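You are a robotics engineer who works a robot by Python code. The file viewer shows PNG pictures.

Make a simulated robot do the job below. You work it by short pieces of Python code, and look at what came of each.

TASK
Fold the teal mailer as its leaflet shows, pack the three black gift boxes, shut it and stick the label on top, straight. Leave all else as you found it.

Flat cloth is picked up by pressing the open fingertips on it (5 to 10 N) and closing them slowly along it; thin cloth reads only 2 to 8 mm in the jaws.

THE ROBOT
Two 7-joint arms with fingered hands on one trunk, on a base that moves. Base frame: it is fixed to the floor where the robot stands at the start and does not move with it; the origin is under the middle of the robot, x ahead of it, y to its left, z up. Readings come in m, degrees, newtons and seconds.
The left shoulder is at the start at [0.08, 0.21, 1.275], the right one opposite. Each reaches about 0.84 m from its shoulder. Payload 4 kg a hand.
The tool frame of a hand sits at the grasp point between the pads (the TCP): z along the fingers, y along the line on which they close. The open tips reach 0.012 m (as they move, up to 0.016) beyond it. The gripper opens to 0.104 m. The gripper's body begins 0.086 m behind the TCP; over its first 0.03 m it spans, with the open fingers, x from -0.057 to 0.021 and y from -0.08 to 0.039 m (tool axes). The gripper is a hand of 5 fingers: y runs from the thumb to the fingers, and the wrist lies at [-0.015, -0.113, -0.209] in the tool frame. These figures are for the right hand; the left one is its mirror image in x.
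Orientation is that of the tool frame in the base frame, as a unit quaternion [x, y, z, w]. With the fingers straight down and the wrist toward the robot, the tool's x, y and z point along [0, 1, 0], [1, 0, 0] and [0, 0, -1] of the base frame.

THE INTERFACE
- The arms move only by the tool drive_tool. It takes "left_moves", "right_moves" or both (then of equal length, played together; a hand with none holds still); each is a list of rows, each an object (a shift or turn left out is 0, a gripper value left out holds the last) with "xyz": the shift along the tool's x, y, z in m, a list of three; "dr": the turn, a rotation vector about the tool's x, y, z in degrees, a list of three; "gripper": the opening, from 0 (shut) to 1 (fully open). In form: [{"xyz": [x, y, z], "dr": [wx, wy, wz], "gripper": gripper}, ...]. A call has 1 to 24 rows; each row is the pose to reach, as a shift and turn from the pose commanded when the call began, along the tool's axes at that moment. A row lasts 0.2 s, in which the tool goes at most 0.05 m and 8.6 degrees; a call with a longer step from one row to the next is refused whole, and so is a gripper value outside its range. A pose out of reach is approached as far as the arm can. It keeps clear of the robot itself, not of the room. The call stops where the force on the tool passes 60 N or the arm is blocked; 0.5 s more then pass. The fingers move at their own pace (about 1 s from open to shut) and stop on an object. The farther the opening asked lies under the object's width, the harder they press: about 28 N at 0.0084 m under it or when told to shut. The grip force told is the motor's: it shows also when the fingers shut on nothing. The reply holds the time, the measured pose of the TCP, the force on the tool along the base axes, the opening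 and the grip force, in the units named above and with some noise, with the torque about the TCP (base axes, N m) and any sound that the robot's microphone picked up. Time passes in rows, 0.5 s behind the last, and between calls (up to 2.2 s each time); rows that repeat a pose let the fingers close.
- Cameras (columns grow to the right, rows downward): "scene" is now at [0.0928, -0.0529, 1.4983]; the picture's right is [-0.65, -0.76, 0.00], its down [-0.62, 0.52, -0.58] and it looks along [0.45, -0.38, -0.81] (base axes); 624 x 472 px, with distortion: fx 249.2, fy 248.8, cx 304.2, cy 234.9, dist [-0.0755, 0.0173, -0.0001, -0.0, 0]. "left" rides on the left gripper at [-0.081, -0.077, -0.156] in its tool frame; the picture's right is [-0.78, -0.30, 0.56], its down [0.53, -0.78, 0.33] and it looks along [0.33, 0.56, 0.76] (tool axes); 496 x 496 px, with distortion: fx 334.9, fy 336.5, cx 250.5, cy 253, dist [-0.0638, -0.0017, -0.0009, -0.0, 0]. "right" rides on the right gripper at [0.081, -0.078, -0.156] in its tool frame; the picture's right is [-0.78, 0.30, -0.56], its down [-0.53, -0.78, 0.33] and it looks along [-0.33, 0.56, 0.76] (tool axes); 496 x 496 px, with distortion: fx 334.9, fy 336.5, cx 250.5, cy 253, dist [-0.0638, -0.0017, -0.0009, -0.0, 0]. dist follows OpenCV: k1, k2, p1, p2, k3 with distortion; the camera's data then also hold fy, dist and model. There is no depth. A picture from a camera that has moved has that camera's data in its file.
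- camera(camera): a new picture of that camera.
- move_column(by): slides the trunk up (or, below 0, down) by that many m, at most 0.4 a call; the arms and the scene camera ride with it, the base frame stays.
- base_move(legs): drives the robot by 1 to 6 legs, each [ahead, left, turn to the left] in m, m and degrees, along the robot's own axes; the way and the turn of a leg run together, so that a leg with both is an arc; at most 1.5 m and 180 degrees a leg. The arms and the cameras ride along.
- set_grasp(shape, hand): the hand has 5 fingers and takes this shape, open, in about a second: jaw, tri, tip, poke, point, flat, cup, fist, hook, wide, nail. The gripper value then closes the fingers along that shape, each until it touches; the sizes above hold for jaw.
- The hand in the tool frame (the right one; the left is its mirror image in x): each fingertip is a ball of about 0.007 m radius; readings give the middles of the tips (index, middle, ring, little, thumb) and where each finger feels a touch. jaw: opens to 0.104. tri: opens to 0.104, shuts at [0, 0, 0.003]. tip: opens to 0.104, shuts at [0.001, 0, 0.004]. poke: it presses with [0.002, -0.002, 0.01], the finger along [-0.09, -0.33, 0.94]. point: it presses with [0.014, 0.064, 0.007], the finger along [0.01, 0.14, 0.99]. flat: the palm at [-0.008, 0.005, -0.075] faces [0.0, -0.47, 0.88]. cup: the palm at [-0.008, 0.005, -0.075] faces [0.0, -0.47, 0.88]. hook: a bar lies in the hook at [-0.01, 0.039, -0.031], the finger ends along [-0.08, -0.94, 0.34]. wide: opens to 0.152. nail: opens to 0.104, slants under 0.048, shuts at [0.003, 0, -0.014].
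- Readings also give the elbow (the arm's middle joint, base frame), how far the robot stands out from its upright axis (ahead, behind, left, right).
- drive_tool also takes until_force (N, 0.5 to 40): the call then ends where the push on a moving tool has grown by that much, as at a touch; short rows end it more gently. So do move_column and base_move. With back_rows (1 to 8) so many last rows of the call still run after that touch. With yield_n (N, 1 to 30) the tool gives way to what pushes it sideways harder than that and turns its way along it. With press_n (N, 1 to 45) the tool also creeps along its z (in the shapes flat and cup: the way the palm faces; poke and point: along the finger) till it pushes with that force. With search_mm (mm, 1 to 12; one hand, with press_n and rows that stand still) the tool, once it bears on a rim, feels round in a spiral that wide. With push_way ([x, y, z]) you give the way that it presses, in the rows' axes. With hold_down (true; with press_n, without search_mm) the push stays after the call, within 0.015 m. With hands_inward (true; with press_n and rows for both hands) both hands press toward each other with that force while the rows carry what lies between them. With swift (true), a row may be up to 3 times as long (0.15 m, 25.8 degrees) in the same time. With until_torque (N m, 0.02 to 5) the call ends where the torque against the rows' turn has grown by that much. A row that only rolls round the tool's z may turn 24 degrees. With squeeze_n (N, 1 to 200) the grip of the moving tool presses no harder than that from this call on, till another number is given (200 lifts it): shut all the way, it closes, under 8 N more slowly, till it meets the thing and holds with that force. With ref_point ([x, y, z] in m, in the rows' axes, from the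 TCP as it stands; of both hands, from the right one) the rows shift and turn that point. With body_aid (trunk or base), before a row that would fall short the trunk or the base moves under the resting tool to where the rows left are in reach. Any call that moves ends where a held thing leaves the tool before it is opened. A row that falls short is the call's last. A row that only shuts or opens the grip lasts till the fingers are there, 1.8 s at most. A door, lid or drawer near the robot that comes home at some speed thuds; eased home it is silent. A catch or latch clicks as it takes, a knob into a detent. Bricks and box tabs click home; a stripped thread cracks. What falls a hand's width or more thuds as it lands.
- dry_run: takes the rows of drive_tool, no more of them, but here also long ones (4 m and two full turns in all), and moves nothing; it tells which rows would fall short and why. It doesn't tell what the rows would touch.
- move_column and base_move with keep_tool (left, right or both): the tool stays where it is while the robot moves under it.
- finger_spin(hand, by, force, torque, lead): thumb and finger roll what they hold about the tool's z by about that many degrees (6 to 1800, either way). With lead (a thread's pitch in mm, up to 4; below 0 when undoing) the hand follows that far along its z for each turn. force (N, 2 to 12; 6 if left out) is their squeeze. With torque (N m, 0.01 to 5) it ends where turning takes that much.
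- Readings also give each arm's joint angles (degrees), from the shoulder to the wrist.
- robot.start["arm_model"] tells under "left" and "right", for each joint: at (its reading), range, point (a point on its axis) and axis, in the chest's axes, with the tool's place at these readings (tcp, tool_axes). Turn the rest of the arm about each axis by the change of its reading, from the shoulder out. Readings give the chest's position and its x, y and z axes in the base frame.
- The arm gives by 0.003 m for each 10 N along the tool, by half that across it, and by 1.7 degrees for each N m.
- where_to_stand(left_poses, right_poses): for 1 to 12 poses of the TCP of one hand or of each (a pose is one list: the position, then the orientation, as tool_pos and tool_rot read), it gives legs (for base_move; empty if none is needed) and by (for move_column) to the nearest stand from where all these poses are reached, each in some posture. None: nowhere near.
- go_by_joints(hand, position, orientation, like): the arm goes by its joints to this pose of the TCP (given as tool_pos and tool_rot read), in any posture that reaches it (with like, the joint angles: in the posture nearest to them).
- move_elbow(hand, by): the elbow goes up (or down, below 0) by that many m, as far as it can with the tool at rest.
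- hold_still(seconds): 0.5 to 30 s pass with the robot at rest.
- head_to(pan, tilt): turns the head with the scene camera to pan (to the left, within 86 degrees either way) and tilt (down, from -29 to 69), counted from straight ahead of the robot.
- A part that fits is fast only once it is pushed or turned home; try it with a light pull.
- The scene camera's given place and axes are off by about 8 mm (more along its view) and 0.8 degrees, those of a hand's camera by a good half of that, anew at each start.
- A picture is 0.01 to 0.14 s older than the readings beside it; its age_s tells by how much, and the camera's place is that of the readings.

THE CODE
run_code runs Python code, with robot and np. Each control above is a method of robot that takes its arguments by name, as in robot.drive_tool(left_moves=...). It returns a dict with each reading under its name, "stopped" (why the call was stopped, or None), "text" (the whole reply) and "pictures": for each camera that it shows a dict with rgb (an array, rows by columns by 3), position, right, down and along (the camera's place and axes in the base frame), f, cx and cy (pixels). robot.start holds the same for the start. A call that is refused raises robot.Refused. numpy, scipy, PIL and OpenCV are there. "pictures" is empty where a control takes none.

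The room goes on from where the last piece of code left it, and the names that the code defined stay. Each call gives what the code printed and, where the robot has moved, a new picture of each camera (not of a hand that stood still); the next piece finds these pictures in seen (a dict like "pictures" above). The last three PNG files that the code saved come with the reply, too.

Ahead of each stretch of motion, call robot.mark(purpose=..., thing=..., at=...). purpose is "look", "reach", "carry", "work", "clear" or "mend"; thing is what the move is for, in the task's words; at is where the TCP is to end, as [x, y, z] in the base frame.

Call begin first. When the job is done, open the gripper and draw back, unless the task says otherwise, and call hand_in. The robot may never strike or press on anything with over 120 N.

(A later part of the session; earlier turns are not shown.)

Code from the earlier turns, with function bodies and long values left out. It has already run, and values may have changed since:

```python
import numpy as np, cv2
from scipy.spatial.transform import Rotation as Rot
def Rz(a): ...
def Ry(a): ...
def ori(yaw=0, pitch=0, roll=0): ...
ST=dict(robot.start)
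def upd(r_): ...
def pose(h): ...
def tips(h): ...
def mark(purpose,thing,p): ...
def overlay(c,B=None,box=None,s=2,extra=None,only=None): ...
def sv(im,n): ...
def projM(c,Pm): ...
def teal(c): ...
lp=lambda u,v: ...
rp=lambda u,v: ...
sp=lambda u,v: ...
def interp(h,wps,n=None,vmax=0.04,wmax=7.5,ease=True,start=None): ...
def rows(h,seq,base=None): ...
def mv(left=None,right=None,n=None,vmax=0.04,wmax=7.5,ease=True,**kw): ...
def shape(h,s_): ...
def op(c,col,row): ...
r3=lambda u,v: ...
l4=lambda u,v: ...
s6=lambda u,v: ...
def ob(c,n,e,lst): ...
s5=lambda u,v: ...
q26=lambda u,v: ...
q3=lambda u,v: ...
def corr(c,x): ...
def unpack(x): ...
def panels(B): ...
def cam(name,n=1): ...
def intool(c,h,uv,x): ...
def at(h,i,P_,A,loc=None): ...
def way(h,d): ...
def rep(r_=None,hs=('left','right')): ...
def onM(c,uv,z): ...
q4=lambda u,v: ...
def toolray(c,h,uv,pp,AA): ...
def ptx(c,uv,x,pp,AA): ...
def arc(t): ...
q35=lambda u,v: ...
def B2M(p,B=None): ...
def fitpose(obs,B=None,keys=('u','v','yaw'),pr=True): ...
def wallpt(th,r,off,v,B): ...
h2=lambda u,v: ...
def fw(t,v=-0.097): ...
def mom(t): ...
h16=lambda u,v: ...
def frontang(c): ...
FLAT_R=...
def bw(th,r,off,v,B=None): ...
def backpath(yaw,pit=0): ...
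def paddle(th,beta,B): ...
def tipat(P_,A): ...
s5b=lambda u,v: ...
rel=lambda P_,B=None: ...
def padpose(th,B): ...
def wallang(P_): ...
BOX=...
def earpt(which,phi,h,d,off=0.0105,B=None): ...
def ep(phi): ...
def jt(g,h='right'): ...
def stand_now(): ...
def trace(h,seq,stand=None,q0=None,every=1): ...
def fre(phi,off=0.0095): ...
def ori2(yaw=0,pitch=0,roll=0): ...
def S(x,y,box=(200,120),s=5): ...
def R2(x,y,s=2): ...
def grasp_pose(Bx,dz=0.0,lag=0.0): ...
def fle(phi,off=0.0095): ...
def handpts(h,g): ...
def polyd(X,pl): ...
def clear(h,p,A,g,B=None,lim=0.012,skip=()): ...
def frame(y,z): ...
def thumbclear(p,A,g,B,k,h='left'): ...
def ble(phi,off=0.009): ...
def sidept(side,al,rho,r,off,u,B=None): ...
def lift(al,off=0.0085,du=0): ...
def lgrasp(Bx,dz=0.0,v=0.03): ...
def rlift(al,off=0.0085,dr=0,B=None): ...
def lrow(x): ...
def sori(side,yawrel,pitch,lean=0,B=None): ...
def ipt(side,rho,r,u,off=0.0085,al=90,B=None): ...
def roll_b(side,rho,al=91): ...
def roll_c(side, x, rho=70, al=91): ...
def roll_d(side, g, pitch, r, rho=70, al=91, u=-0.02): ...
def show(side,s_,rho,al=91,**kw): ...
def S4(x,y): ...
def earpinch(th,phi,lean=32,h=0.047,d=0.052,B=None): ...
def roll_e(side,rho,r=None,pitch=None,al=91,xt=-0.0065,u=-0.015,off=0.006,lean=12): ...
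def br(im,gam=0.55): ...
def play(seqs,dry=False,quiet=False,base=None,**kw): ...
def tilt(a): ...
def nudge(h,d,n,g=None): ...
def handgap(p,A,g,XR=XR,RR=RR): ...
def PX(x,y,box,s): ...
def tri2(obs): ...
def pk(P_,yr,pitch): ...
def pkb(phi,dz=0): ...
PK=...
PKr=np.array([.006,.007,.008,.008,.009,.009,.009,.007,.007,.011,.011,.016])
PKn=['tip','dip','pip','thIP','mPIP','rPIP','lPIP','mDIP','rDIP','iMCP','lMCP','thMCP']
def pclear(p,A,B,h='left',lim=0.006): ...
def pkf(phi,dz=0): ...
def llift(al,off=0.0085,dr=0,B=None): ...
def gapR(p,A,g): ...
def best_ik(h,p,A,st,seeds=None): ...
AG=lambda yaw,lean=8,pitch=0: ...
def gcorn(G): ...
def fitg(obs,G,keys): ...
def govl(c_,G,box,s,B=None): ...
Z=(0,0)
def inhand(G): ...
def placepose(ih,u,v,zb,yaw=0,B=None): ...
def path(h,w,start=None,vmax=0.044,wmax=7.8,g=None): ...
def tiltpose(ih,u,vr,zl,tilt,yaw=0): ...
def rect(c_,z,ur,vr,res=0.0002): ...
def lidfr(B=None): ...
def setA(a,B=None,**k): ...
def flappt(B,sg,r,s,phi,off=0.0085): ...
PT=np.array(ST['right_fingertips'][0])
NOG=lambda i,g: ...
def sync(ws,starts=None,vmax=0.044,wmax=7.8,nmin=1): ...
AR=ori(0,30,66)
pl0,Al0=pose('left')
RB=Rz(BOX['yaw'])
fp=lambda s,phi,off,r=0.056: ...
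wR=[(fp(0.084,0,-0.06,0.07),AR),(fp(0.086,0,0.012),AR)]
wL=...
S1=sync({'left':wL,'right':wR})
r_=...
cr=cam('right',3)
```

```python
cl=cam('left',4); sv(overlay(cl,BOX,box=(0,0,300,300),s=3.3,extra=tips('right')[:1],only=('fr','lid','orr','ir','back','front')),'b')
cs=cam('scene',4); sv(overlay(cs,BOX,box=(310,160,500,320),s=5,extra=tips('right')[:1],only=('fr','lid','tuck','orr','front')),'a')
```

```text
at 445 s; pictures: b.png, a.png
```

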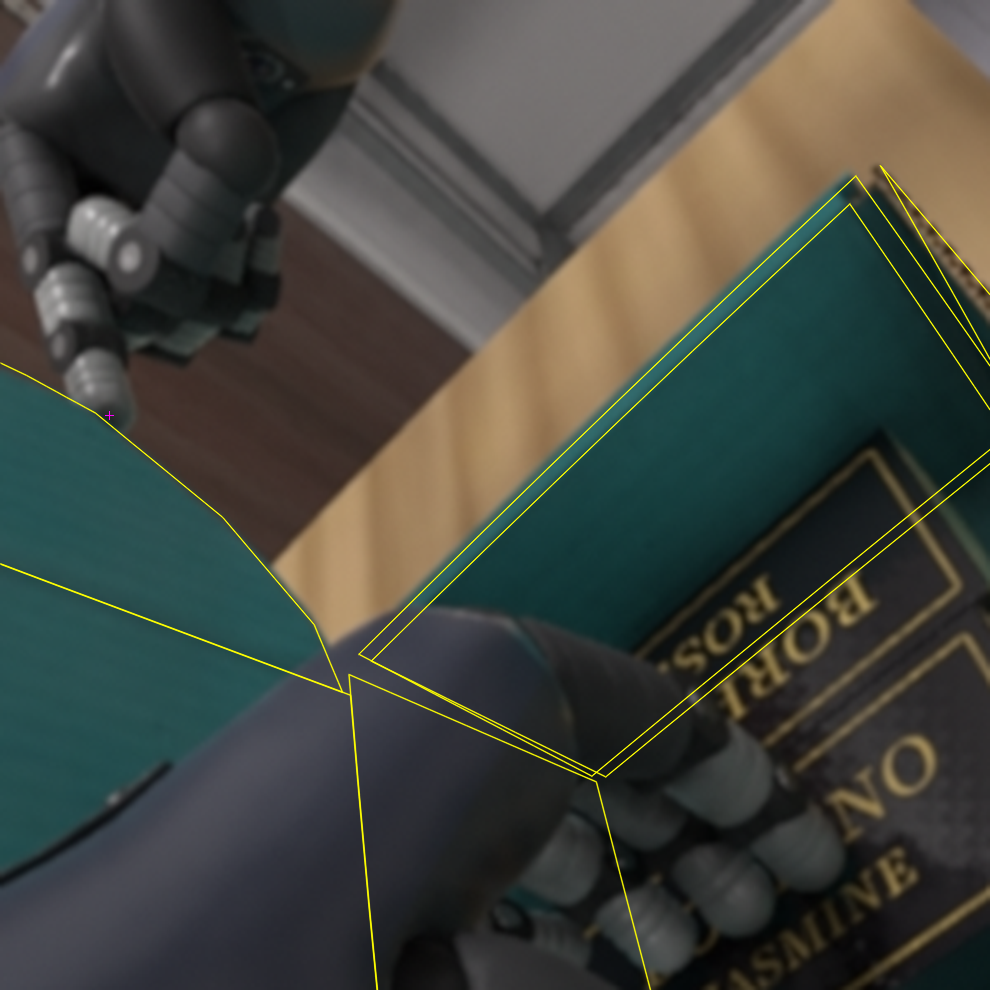

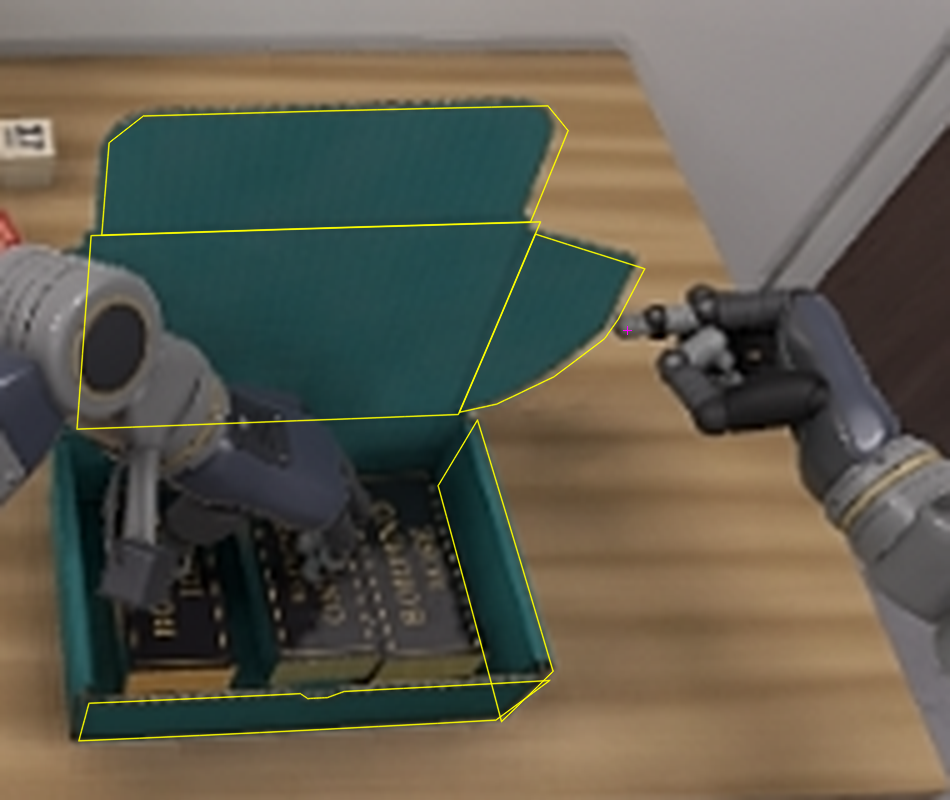

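```python
seq=[(fp(0.072,0,0.0135),AR,None),(fp(0.058,0,0.0135),AR,None),(fp(0.050,2,0.011),AR,None)]+[(fp(0.049,ph,0.0085),AR,None) for ph in (12,24,36,48,60,72,83,92)]
mark('work','fold the right side flap of the lid',seq[-1][0])
r_=play({'right':seq},until_force=10); rep(None,('left',))
print(np.round(rel(tips('right')[0]),4))
cl=cam('left',3); cr=cam('right',3)
B=dict(BOX,fr=92)
sv(overlay(cl,B,box=(0,0,300,300),s=3.3,extra=tips('right')[:1],only=('fr','lid','orr','ir','back','front')),'b'); sv(overlay(cr,B,s=2,only=('fr','lid','orr','ir','back','front','tuck')),'c')
```

```text
t 450.2 stopped: None
  > right_touch: [[0.0039, -0.0035, 0.0063], -, -, -, -]
  right p [-0.0523 -0.0261  0.9432] z [ 0.5   0.79 -0.35] y [ 0.87 -0.46  0.2 ] F [ 0.1 -2.7 -0.8] op 0.0002 gf 0.0 q [-48 -29  68  91 115 -42 -27]
  left p [-0.0854  0.1142  0.8495] z [ 0.01 -0.01 -1.  ] y [ 0.02 -1.    0.01] F [ 0.2  0.4 14.2] op 0.0629 gf 0.0 q [-20  31 -26  68  40 -70 -49]
[ 0.0394 -0.1218  0.9439]
at 450 s; pictures: scene, right, b.png, c.png
```

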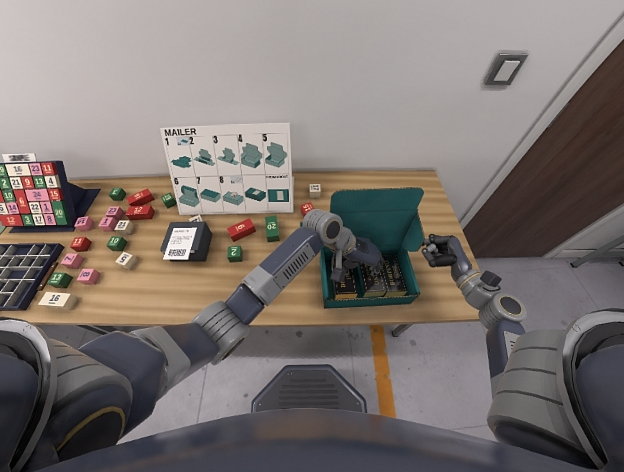

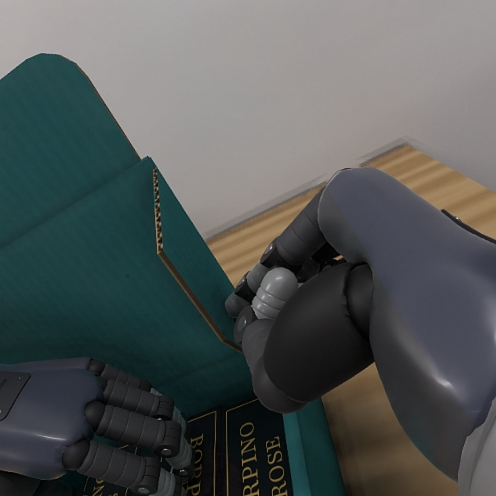

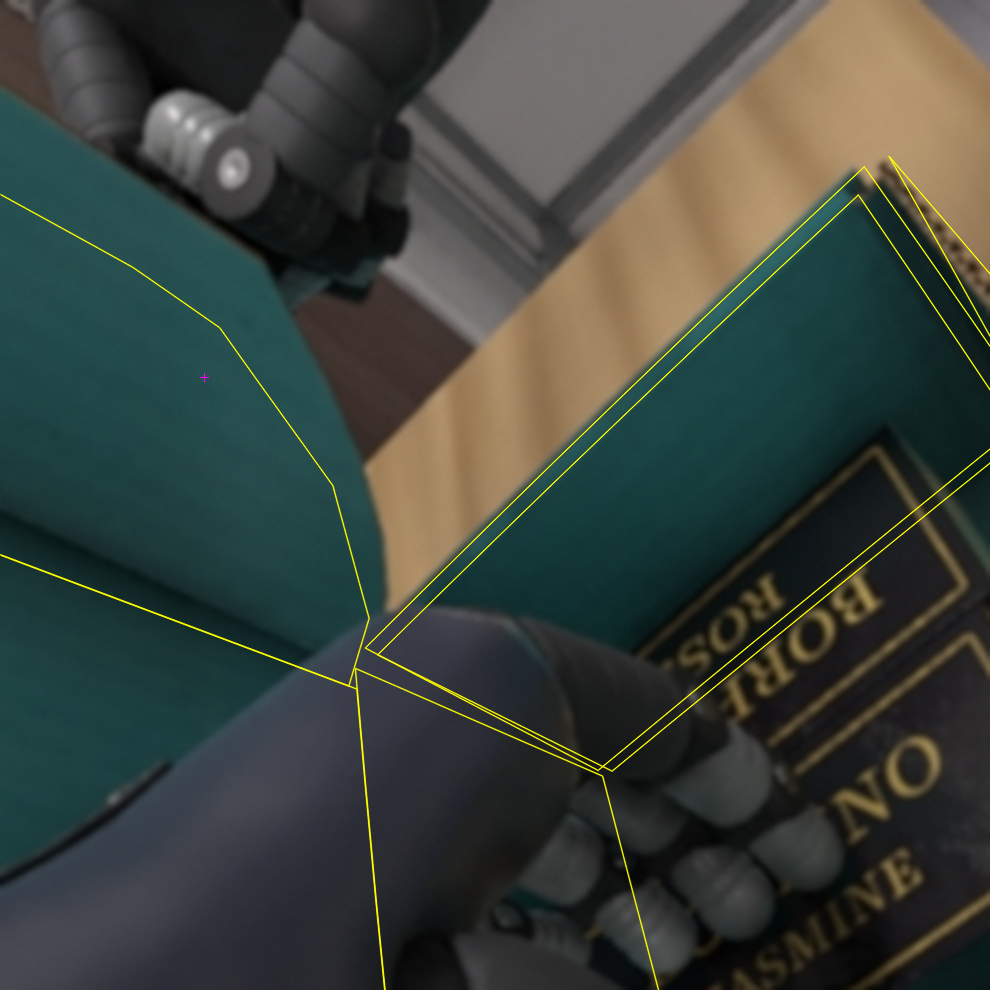

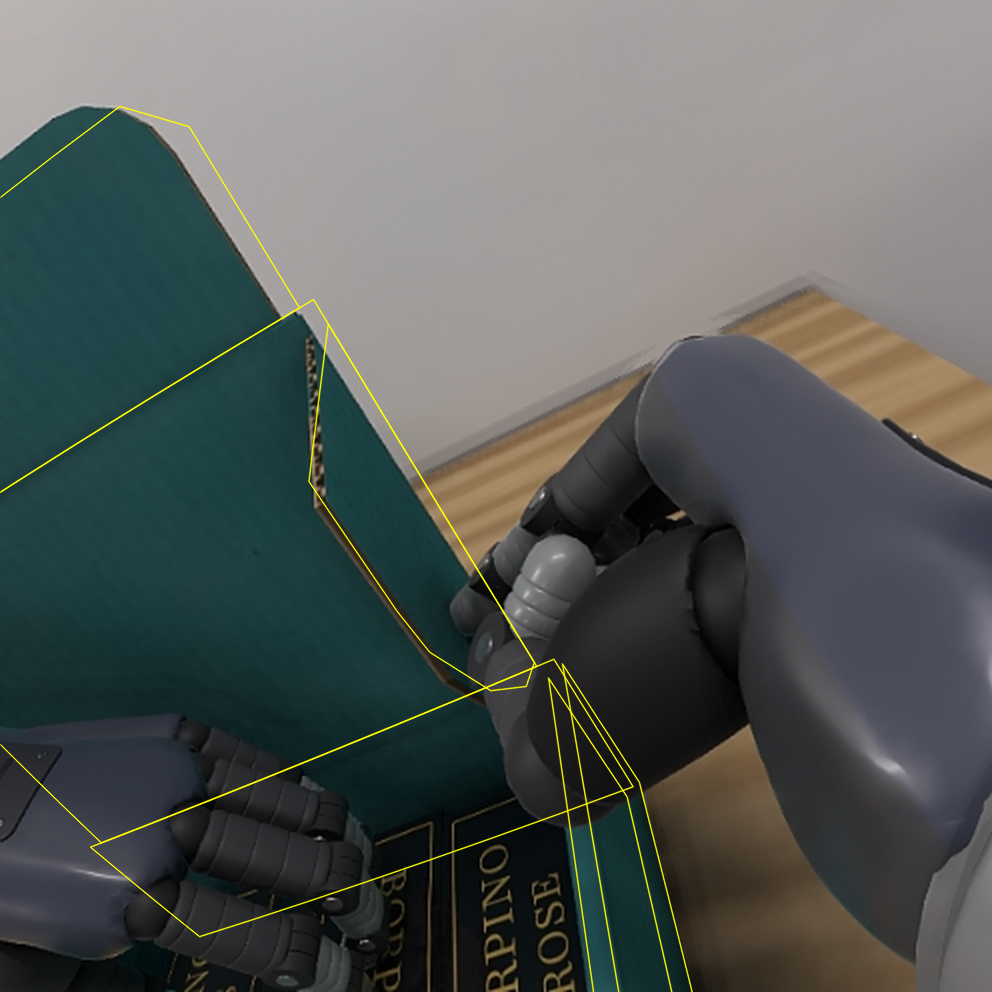

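```python
obs=[(cr,PX(298,314,Z,2),'lid',3),(cr,PX(319,503,Z,2),'fr',5),(cr,PX(309,338,Z,2),'fr',6)]
B=fitpose(obs,dict(BOX,fr=88),('lid','fr'))
B2=fitpose(obs,dict(BOX,fr=88),('lid','fr','v'))
sv(overlay(cl,B,box=(0,0,300,300),s=3.3,extra=tips('right')[:1],only=('fr','lid','orr','ir','back','front')),'b'); sv(overlay(cr,B,s=2,only=('fr','lid','orr','ir','back','front','tuck')),'c')
```

```text
{'lid': np.float64(0.6363), 'fr': np.float64(90.0029)} res [ 3.3 -5.1  0.5  1.4  5.8 -4.5]
{'lid': np.float64(0.3288), 'fr': np.float64(86.4612), 'v': np.float64(0.1023)} res [-2.5 -1.7  0.   0.1 -0.  -1.2]
at 450 s; pictures: b.png, c.png
```

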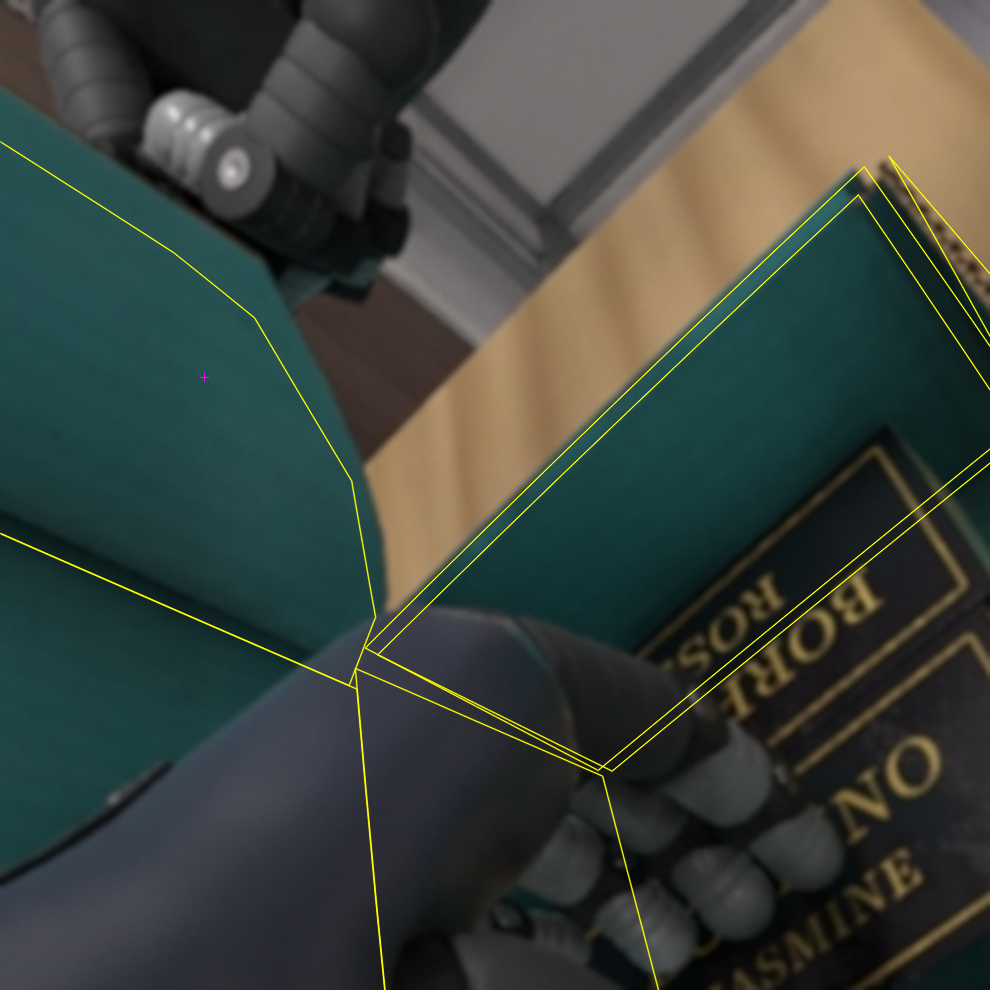

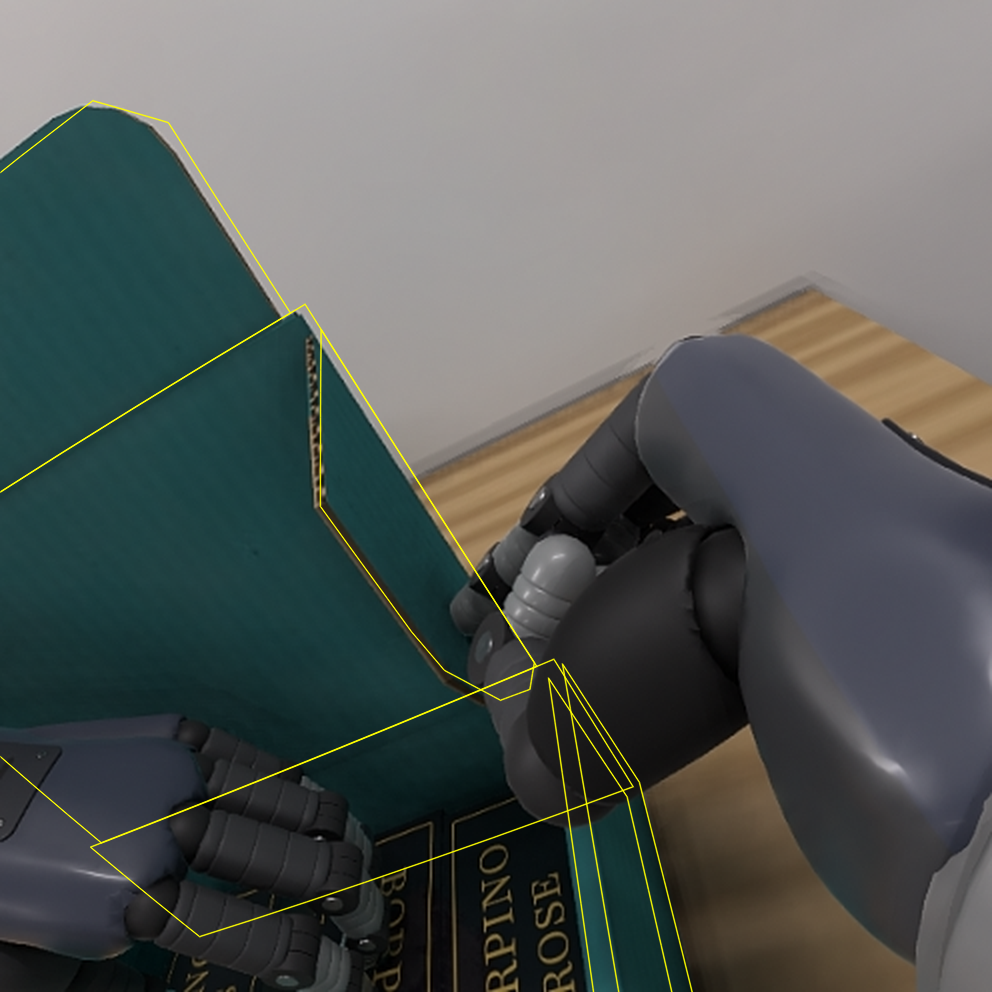

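```python
FT=np.array([0,0.882,0.471]); NT=np.array([0,-0.471,0.882])
def flatA(f,n):
    f=np.array(f,float); f/=np.linalg.norm(f); n=np.array(n,float); n-=f*(n@f); n/=np.linalg.norm(n)
    y=0.882*f-0.471*n; z=0.471*f+0.882*n
    return np.c_[np.cross(y,z),y,z]
def MID(h): return np.array(FLAT_R[1])*([1,1,1] if h=='right' else [-1,1,1])
def sqA(sg,th,gam,B=None,roll=0):
    B=BOX if B is None else B
    t,g=np.radians([th,gam]); f0=np.array([np.cos(t),0,-np.sin(t)]); i=np.array([0,-sg,0.])
    f=f0*np.cos(g)+i*np.sin(g); n=i*np.cos(g)-f0*np.sin(g)
    n=Rot.from_rotvec(f*np.radians(roll)*(-sg)).apply(n)
    return Rz(B['yaw'])@flatA(f,n)
def pdA(yaw,pit,B=None):
    # palm on a plane that falls away from the robot by pit; fingers yawed in that plane
    B=BOX if B is None else B
    return Rz(B['yaw'])@Ry(pit)@flatA(Rz(yaw)@[1,0,0],[0,0,-1])
def tuckpt(B,s,psi,v=0,off=0.0085):
    H,d,n,vv,hw,L=lidfr(B); f=np.radians(psi)
    return H+L*d+v*vv+s*(d*np.cos(f)+n*np.sin(f))+off*(d*np.sin(f)-n*np.cos(f))
print(np.round(sqA(-1,45,0,roll=90)@NT,2),np.round(sqA(1,45,0,roll=90)@NT,2),np.round(pdA(0,40)@FT,2))
K=[]
def key(nm,h,tip,A): K.append((nm,h,tip-A@MID(h),A))
B97=setA(97); B43=setA(43); B30=setA(30); B0=setA(0)
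key('tuck0','right',tuckpt(B97,0.071,0,-0.02,0)+[0.055,0.01,0.008],pdA(15,0))
key('tuck1','right',tuckpt(B97,0.0,97,-0.01),pdA(15,0))
key('lf0','left',flappt(B97,1,0.08,0.05,0,0.015),sqA(1,25,45))
key('lf1','left',flappt(B97,1,0.08,0.05,95),sqA(1,25,30))
for sg,h in ((1,'left'),(-1,'right')):
    key('sq0',h,flappt(B97,sg,0.095,0.055,28),sqA(sg,45,20))
    key('sq1',h,flappt(B97,sg,0.10,0.045,95),sqA(sg,50,12))
    key('sq2',h,flappt(B43,sg,0.10,0.045,95),sqA(sg,35,12))
H0=lidfr()[0]
key('onlid','left',H0+[0.012,0.03,0.003],pdA(-30,45))
key('onlid2','left',H0+[0.012,0.03,0.008],pdA(-30,20))
key('onlid3','left',H0+[0.012,0.03,0.008],pdA(-30,0))
key('tp0','right',tuckpt(setA(38),0.045,35,-0.03),pdA(25,35))
key('tp1','right',tuckpt(setA(22),0.04,97,-0.03),pdA(25,35))
def evalstand(st,pr=False):
    qs={'left':[-14,25,-25,74,40,-73,-54],'right':[-15,-59,54,130,98,-40,-63]}; ms=[]
    for nm,h,p,A in K:
        seeds=[qs[h],[0,30,-30,100,-60,0,0] if h=='left' else [0,-30,30,100,60,0,0],[0,15,-10,100,0,0,0] if h=='left' else [0,-15,10,100,0,0,0]]
        m,q=best_ik(h,p,A,st,seeds); ms.append(m)
        if pr: print(nm,h,m,q,'wr',np.round(p+A@[0,-0.113,-0.209],2))
    return ms
for st in [stand_now(),(-0.6,0.268,1.27),(-0.6,0.1,1.27),(-0.6,0.1,1.37),(-0.55,0.15,1.35)]:
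    print(np.round(st,2),evalstand(st))
evalstand((-0.6,0.1,1.32),True)
print(ST['text'])
```

```text
[0.71 0.02 0.71] [0.71 0.02 0.71] [ 0.77  0.02 -0.64]
[-0.5   0.27  1.27] [23, 20, 39, 31, 26, 26, 18, 1, 1, 17, 36, 53, 62, 7, 16]
[-0.6   0.27  1.27] [44, 37, 40, 47, 43, 38, 37, 5, 4, 16, 40, 67, 68, 1, 23]
[-0.6   0.1   1.27] [47, 41, 15, 35, 35, 37, 30, 18, 19, 32, 29, 56, 63, 15, 25]
[-0.6   0.1   1.37] [57, 55, 19, 40, 42, 40, 47, 29, 36, 50, 45, 70, 59, 27, 41]
[-0.55  0.15  1.35] [41, 41, 21, 47, 38, 35, 37, 17, 25, 43, 44, 63, 62, 16, 31]
tuck0 right 51 [-18, 20, -2, 96, -3, -50, 4] wr [-0.2   0.02  1.18]
tuck1 right 47 [-51, 4, 29, 100, -10, -39, 9] wr [-0.27  0.02  1.11]
lf0 left 17 [21, 30, 11, 50, 74, -98, 12] wr [-0.13  0.51  1.03]
lf1 left 38 [15, 2, 5, 91, 75, -77, 26] wr [-0.25  0.41  1.06]
sq0 left 33 [74, 47, -90, 94, -90, 47, -106] wr [-0.19  0.42  1.15]
sq1 left 40 [62, 71, -107, 106, -115, 28, -53] wr [-0.21  0.34  1.19]
sq2 left 38 [8, -19, -1, 109, 55, -54, 45] wr [-0.33  0.33  1.07]
sq0 right 24 [7, 20, 17, 88, 53, -91, 55] wr [-0.17 -0.23  1.15]
sq1 right 28 [-3, 15, 13, 102, 40, -87, 74] wr [-0.2  -0.15  1.19]
sq2 right 41 [-25, -18, 28, 106, 62, -52, 47] wr [-0.32 -0.15  1.07]
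onlid left 37 [3, 24, -12, 75, 29, -78, -7] wr [-0.13  0.26  1.11]
onlid2 left 65 [0, 7, -8, 82, 28, -48, -25] wr [-0.21  0.25  1.04]
onlid3 left 67 [1, 1, -10, 73, 60, -20, -66] wr [-0.25  0.25  0.96]
tp0 right 20 [-13, -9, -1, 127, 16, -87, -1] wr [-0.34 -0.05  1.19]
tp1 right 33 [-36, -16, 17, 114, 19, -66, 0] wr [-0.34 -0.05  1.11]
time: 450.2
left_tool_pos: [0.5232, -0.2531, 0.8495]
left_tool_rot: [0.991, -0.132, 0.006, 0.004]
left_force: [0.3, 0.3, 14.2]
left_still pressing with: 14
left_ft_torque: [0.19, -0.05, 0.04]
left_opening: 0.0629
left_finger_force: 0.0
left_shape: jaw
left_fingertips: [[-0.0058, 0.0385, 0.0039], [0.0111, 0.0383, 0.0036], [0.0264, 0.0378, 0.0005], [0.0426, 0.0408, -0.0129], [0.0, -0.039, 0.0028]]
left_touch: [[-0.0099, 0.0414, 0.012], [0.008, 0.036, 0.0126], -, -, [-0.0035, -0.0433, 0.0126]]
left_joint angles: [-20.0, 31.1, -25.7, 68.0, 39.9, -69.9, -48.8]
left_elbow: [0.4203, 0.1167, 1.0054]
right_tool_pos: [0.516, -0.3971, 0.9432]
right_tool_rot: [0.731, 0.374, 0.552, -0.143]
right_force: [-0.6, -2.6, -0.8]
right_ft_torque: [0.0, -0.01, 0.0]
right_opening: 0.0002
right_finger_force: 0.0
right_shape: poke
right_fingertips: [[0.002, 0.0, 0.0033], [-0.0088, -0.0038, -0.047], [-0.0246, -0.0069, -0.055], [-0.0381, -0.0093, -0.062], [0.0064, -0.0041, -0.0407]]
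right_touch: [[0.0039, -0.0035, 0.0063], -, -, -, -]
right_joint angles: [-48.0, -29.4, 67.5, 91.0, 115.1, -42.3, -27.2]
right_elbow: [0.0452, -0.2765, 1.013]
right joints allow a turn about the tool's z of: [20.0, -100.0]
trunk travel left (down, up): [-0.646, 0.194]
robot x, y, heading: [0.1678, 0.0132, -16.2]
stands out: [0.476, 0.27, 0.291, 0.461]
chest position: [0.1695, 0.0102, 1.2711]
chest axes: [[0.9609, -0.2769, -0.0007], [0.2769, 0.9609, 0.0012], [0.0003, -0.0013, 1.0]]
head pan, tilt: [-0.1, 55.9]
at 450 s; pictures: none, as the robot has not moved
```

```python
def sqA(sg,th,gam,B=None,roll=0):
    B=BOX if B is None else B
    t,g=np.radians([th,gam]); f0=np.array([np.cos(t),0,-np.sin(t)]); i=np.array([0,-sg,0.])
    f=f0*np.cos(g)+i*np.sin(g); n=i*np.cos(g)-f0*np.sin(g)
    n=Rot.from_rotvec(f*np.radians(roll)*sg).apply(n)
    return Rz(B['yaw'])@flatA(f,n)
print([k[0]+k[1][0] for k in K])
for st in [(-0.5,0.268,1.38),(-0.5,0.268,1.44),(-0.58,0.268,1.42),(-0.58,0.2,1.42),(-0.58,0.12,1.42),(-0.5,0.12,1.44)]:
    print(np.round(st,2),evalstand(st))
evalstand((-0.5,0.268,1.44),True)
evalstand((-0.57,0.14,1.42),True)
```

```text
['tuck0r', 'tuck1r', 'lf0l', 'lf1l', 'sq0l', 'sq1l', 'sq2l', 'sq0r', 'sq1r', 'sq2r', 'onlidl', 'onlid2l', 'onlid3l', 'tp0r', 'tp1r']
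[-0.5   0.27  1.38] [36, 39, 41, 47, 41, 38, 31, 11, 10, 32, 56, 71, 57, 15, 21]
[-0.5   0.27  1.44] [46, 41, 42, 49, 51, 47, 44, 17, 17, 40, 60, 57, 36, 18, 28]
[-0.58  0.27  1.42] [56, 57, 41, 63, 61, 56, 50, 16, 20, 39, 45, 48, 28, 33, 47]
[-0.58  0.2   1.42] [55, 57, 32, 61, 54, 52, 47, 21, 28, 47, 54, 56, 39, 32, 44]
[-0.58  0.12  1.42] [58, 59, 23, 45, 42, 50, 45, 30, 40, 49, 54, 62, 46, 32, 45]
[-0.5   0.12  1.44] [48, 45, 17, 41, 41, 40, 32, 29, 43, 37, 56, 59, 52, 25, 31]
tuck0 right 46 [-27, -12, 33, 101, 44, -34, -43] wr [-0.2   0.02  1.18]
tuck1 right 41 [-26, -25, 25, 96, 71, -18, -66] wr [-0.27  0.02  1.11]
lf0 left 42 [6, 6, 0, 56, 89, -73, -3] wr [-0.13  0.51  1.03]
lf1 left 49 [11, -17, -21, 81, 89, -43, -1] wr [-0.25  0.41  1.06]
sq0 left 51 [2, -11, -14, 96, 49, -47, 60] wr [-0.19  0.42  1.15]
sq1 left 47 [17, -10, -45, 100, 16, -45, 96] wr [-0.21  0.34  1.19]
sq2 left 44 [-22, -22, -22, 86, 116, 5, -10] wr [-0.33  0.33  1.07]
sq0 right 17 [-86, -49, 81, 67, 119, -65, 24] wr [-0.17 -0.23  1.15]
sq1 right 17 [19, 4, 27, 90, 50, -98, 35] wr [-0.2  -0.15  1.19]
sq2 right 40 [-29, -26, 57, 77, 93, -70, 3] wr [-0.32 -0.15  1.07]
onlid left 60 [-24, 17, -16, 62, 19, -49, 16] wr [-0.13  0.26  1.11]
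onlid2 left 57 [-35, 7, -11, 59, -21, -20, 42] wr [-0.21  0.25  1.04]
onlid3 left 36 [-38, 11, -19, 38, 64, 27, -45] wr [-0.25  0.25  0.96]
tp0 right 18 [-29, -48, 37, 114, 60, -54, -38] wr [-0.34 -0.05  1.19]
tp1 right 28 [-24, -38, 32, 97, 60, -49, -52] wr [-0.34 -0.05  1.11]
tuck0 right 55 [-12, 5, -2, 92, 4, -32, -4] wr [-0.2   0.02  1.18]
tuck1 right 57 [-11, -7, -6, 90, -2, -18, 2] wr [-0.27  0.02  1.11]
lf0 left 24 [19, 26, 10, 36, 75, -91, -5] wr [-0.13  0.51  1.03]
lf1 left 48 [13, -5, 1, 77, 82, -67, 7] wr [-0.25  0.41  1.06]
sq0 left 44 [12, 4, 2, 87, 57, -71, 48] wr [-0.19  0.42  1.15]
sq1 left 48 [5, -1, -8, 99, 39, -62, 73] wr [-0.21  0.34  1.19]
sq2 left 43 [6, -23, -7, 92, 69, -36, 24] wr [-0.33  0.33  1.07]
sq0 right 27 [10, 14, 22, 77, 55, -88, 36] wr [-0.17 -0.23  1.15]
sq1 right 37 [-5, 4, 22, 94, 47, -78, 56] wr [-0.2  -0.15  1.19]
sq2 right 49 [6, -17, 14, 88, 73, -59, 16] wr [-0.32 -0.15  1.07]
onlid left 56 [-1, 19, -17, 63, 30, -59, -8] wr [-0.13  0.26  1.11]
onlid2 left 63 [-1, 5, -17, 65, 33, -27, -27] wr [-0.21  0.25  1.04]
onlid3 left 47 [37, 12, -78, 49, 27, 13, -11] wr [-0.25  0.25  0.96]
tp0 right 30 [-17, -26, 9, 117, 26, -63, -15] wr [-0.34 -0.05  1.19]
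tp1 right 42 [-23, -24, 12, 100, 30, -48, -19] wr [-0.34 -0.05  1.11]
at 450 s; pictures: none, as the robot has not moved
```

```python
p0,_=pose('right'); vL=RB@[0,1,0]; uF=RB@[1,0,0]
seq=[(p0+vL*0.005,AR,None),(p0+vL*0.0085,AR,None),(p0+vL*0.002,AR,None),(p0-vL*0.012+uF*0.001,AR,None),(p0-vL*0.028+uF*0.005,AR,None),(p0-vL*0.044+uF*0.011,AR,None)]
mark('work','fold the right side flap of the lid',seq[1][0])
r_=play({'right':seq})
pl,Al=pose('left'); pr,_=pose('right')
S=sync({'left':[(pl+[0,0,0.025],Al)],'right':[(p0-vL*0.075+uF*0.008,AR)]},nmin=3)
mark('clear','let go of the right flap and the gift boxes',S['right'][-1][0]+[0,0,0.15])
r_=play(S)
r_=upd(robot.move_column(by=0.15)); rep(r_)
print(stand_now())
cr=cam('right',3); cl=cam('left',3); cs=cam('scene',3)
sv(overlay(cs,dict(BOX,fr=28),box=(300,130,520,330),s=4.5,only=('fr','fl','lid','tuck','orr','ol','front')),'a'); sv(overlay(cr,dict(BOX,fr=28),s=2,only=('fr','lid','orr','ir','back','front','tuck')),'c')
```

```text
t 451.9 stopped: None
  right p [-0.0395 -0.069   0.9428] z [ 0.49  0.79 -0.36] y [ 0.87 -0.45  0.2 ] F [ 0.4 -0.7  0.1] op 0.0002 gf 0.1 q [-60 -30  82  84 116 -47 -26]
t 453.3 stopped: None
  left p [-0.0875  0.1183  0.8675] z [ 0.01 -0.01 -1.  ] y [ 0.02 -1.    0.01] F [ 0.1  0.5 -0.2] op 0.0636 gf 0.1 q [-20  32 -26  71  40 -73 -47]
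  right p [-0.0427 -0.1003  0.9448] z [ 0.51  0.79 -0.35] y [ 0.86 -0.46  0.21] F [-0.3  0.2  0.5] op 0.0002 gf 0.0 q [-63 -32  88  80 120 -50 -28]
t 455.7 stopped: None
  left p [-0.0866  0.1168  1.017 ] z [ 0. -0. -1.] y [ 0.02 -1.    0.  ] F [-0.4  0.6  0.1] op 0.0636 gf 0.0 q [-20  32 -26  71  40 -73 -47]
  right p [-0.0412 -0.1007  1.094 ] z [ 0.51  0.79 -0.35] y [ 0.86 -0.46  0.21] F [-0.5 -0.1  0. ] op 0.0002 gf 0.1 q [-63 -33  87  80 120 -50 -28]
(np.float64(-0.49646766885745724), np.float64(0.2662479759405884), np.float64(1.4194999999999998))
at 456 s; pictures: scene, right, left, a.png, c.png
```

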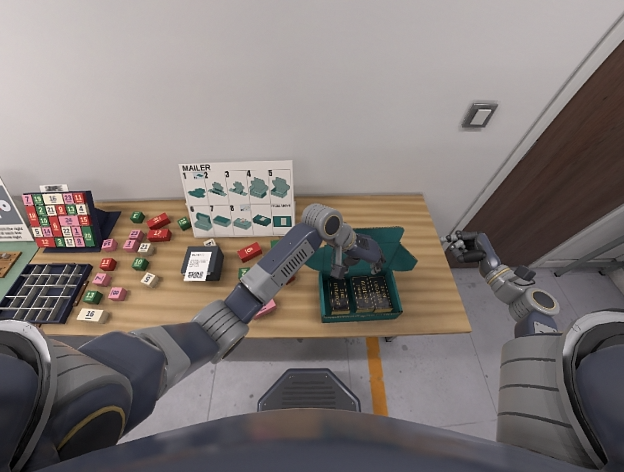

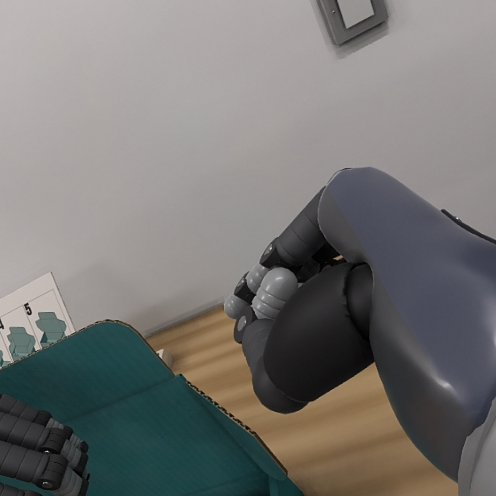

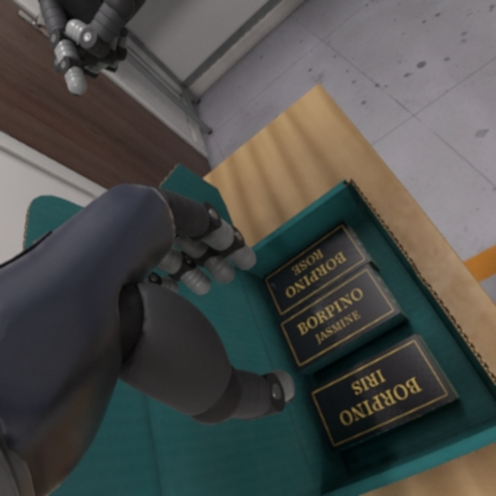

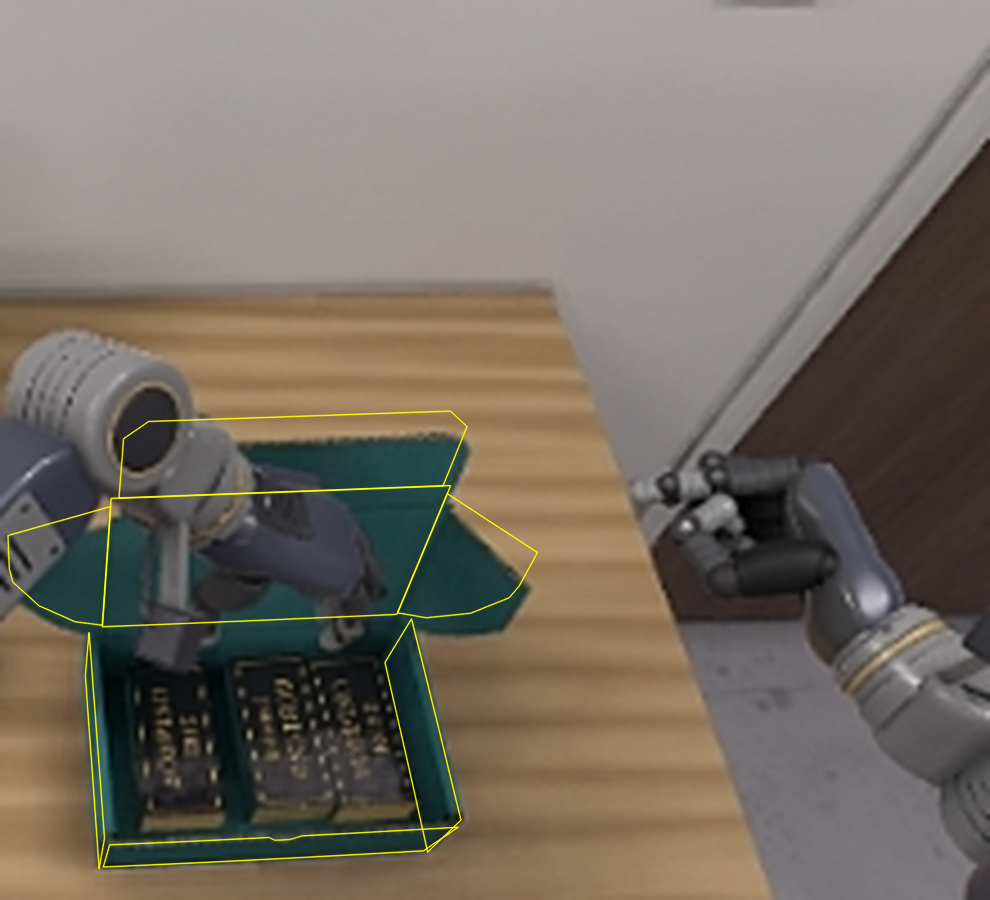

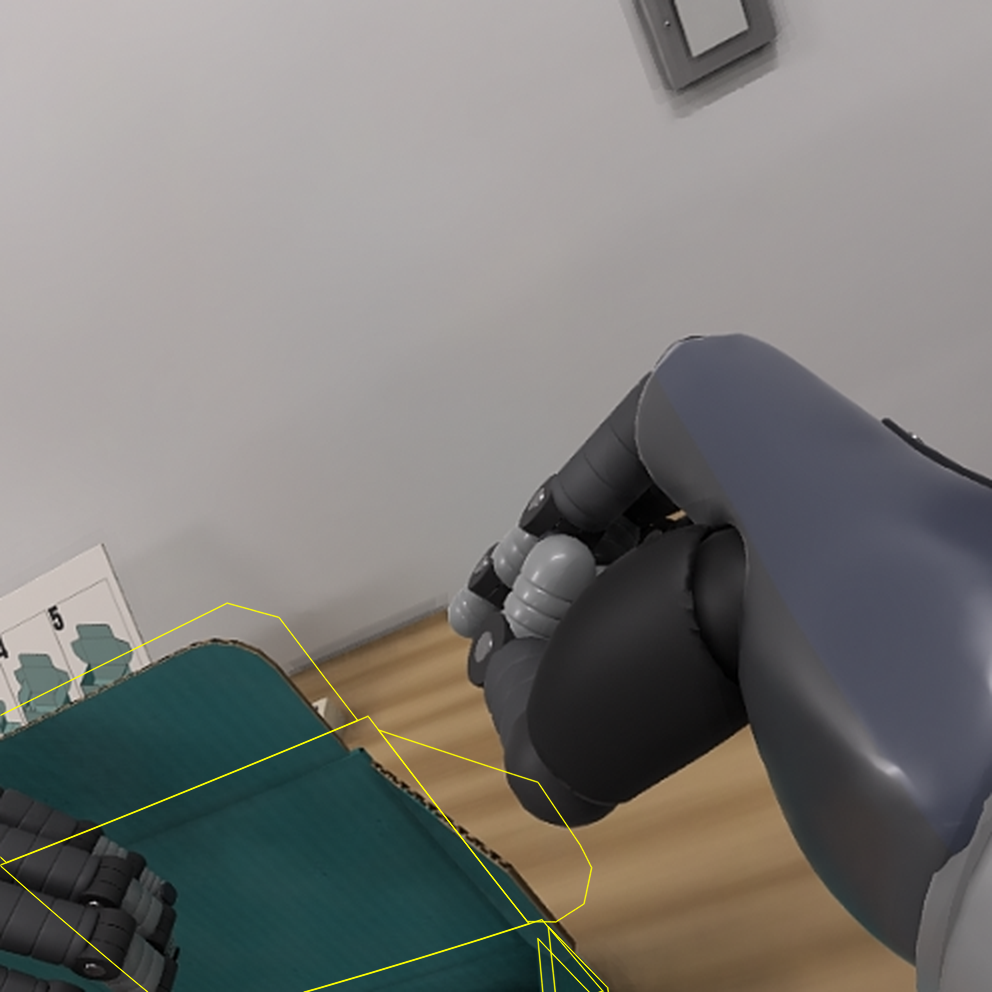

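```python
bx=(300,130)
obs=[(cr,PX(361,748,Z,2),'lid',3),(cl,np.array([177,164.]),'fr',5),(cs,PX(452,508,bx,4.5),'lid',3),(cs,PX(528,589,bx,4.5),'fr',5),(cr,PX(504,862,Z,2),'fr',5)]
B=fitpose(obs,dict(BOX,fr=45,lid=3),('lid','fr'))
sv(overlay(cl,B,s=2,only=('fr','lid','orr','ir','back','front','tuck','ol','il')),'b'); sv(overlay(cr,B,s=2,only=('fr','lid','orr','ir','back','front','tuck')),'c')
sv(overlay(cs,B,box=(280,200,440,340),s=6,only=('fr','fl','lid','tuck','orr','ol','front')),'a')
```

```text
{'lid': np.float64(2.9891), 'fr': np.float64(43.9719)} res [ 0.2 -2.   1.2  2.4  1.  -0.8  0.7  0.4  7.5  0.3]
at 456 s; pictures: b.png, c.png, a.png
```

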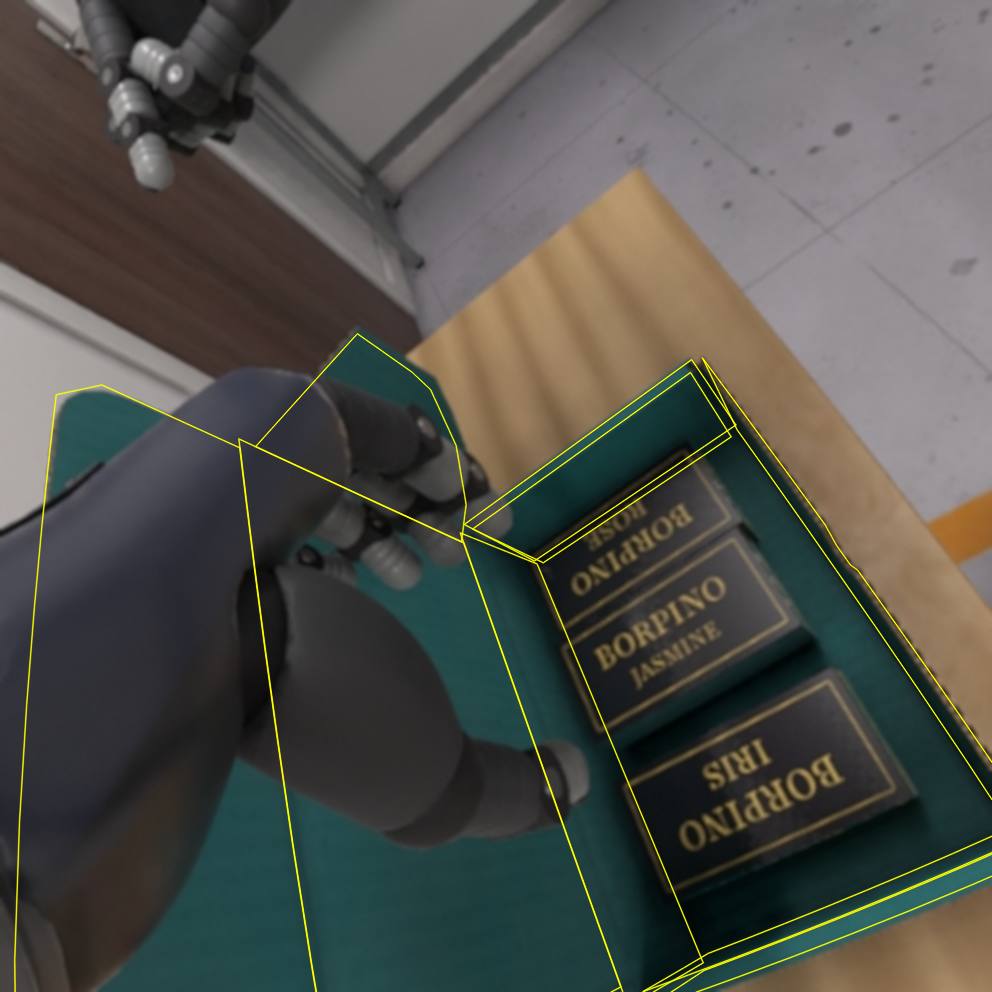

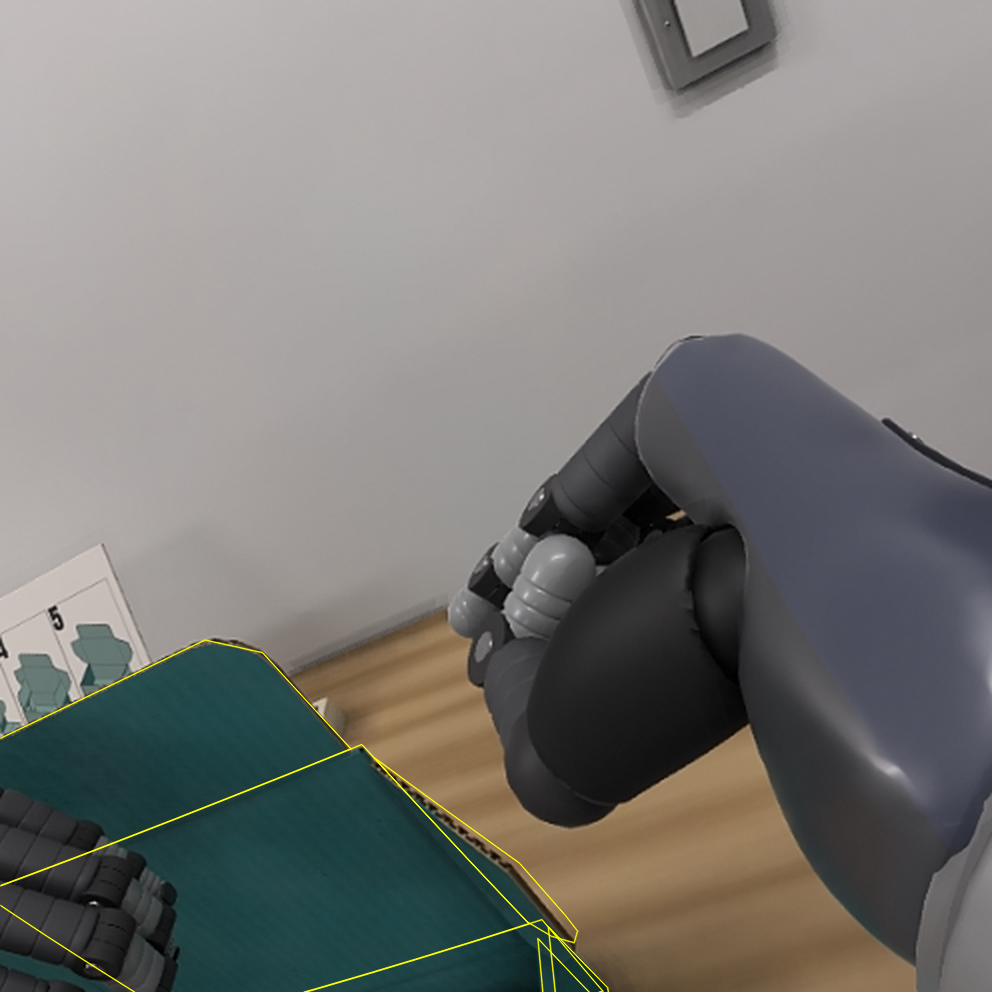

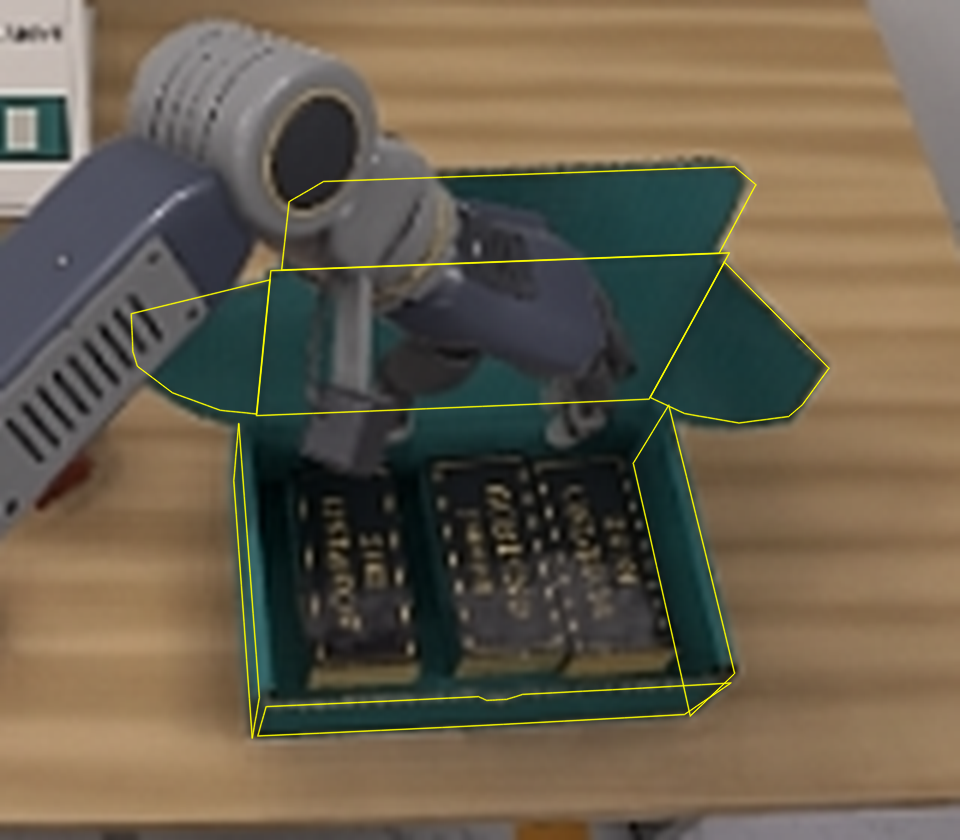

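```python
BOX=dict(BOX,lid=3.0,fr=44.0)
mark('reach','tuck and left side flap of the lid',tuckpt(BOX,0.071,0,-0.02,0))
shape('left','flat'); shape('right','flat'); rep()
cr=cam('right',3); cl=cam('left',3); cs=cam('scene',3)
sv(overlay(cl,None,s=2,extra=np.r_[tips('right'),tips('left')]),'b'); sv(overlay(cr,None,s=2,extra=np.r_[tips('right'),tips('left')]),'c')
sv(overlay(cs,None,box=(290,180,560,330),s=4.5,extra=np.r_[tips('right'),tips('left')]),'a')
```

```text
left flat None [[-0.0128, 0.0938, -0.0227], [0.01, 0.1009, -0.0151], [0.0318, 0.091, -0.0172], [0.0542, 0.0719, -0.0315], [-0.0462, 0.0542, -0.0469]]
right flat None [[0.0102, 0.0927, -0.0191], [-0.0107, 0.1001, -0.0133], [-0.032, 0.0942, -0.019], [-0.0565, 0.0672, -0.0283], [0.0442, 0.0542, -0.046]]
  left p [-0.0867  0.1168  1.017 ] z [ 0.01 -0.   -1.  ] y [ 0.02 -1.    0.  ] F [0.1 0.  0.4] op 0.0001 gf 0.1 q [-20  32 -26  71  40 -73 -47]
  right p [-0.0413 -0.1007  1.0945] z [ 0.51  0.79 -0.35] y [ 0.86 -0.46  0.21] F [-0.1 -0.4 -1. ] op 0.0002 gf 0.1 q [-63 -33  87  80 120 -50 -28]
at 458 s; pictures: scene, left, b.png, c.png, a.png
```

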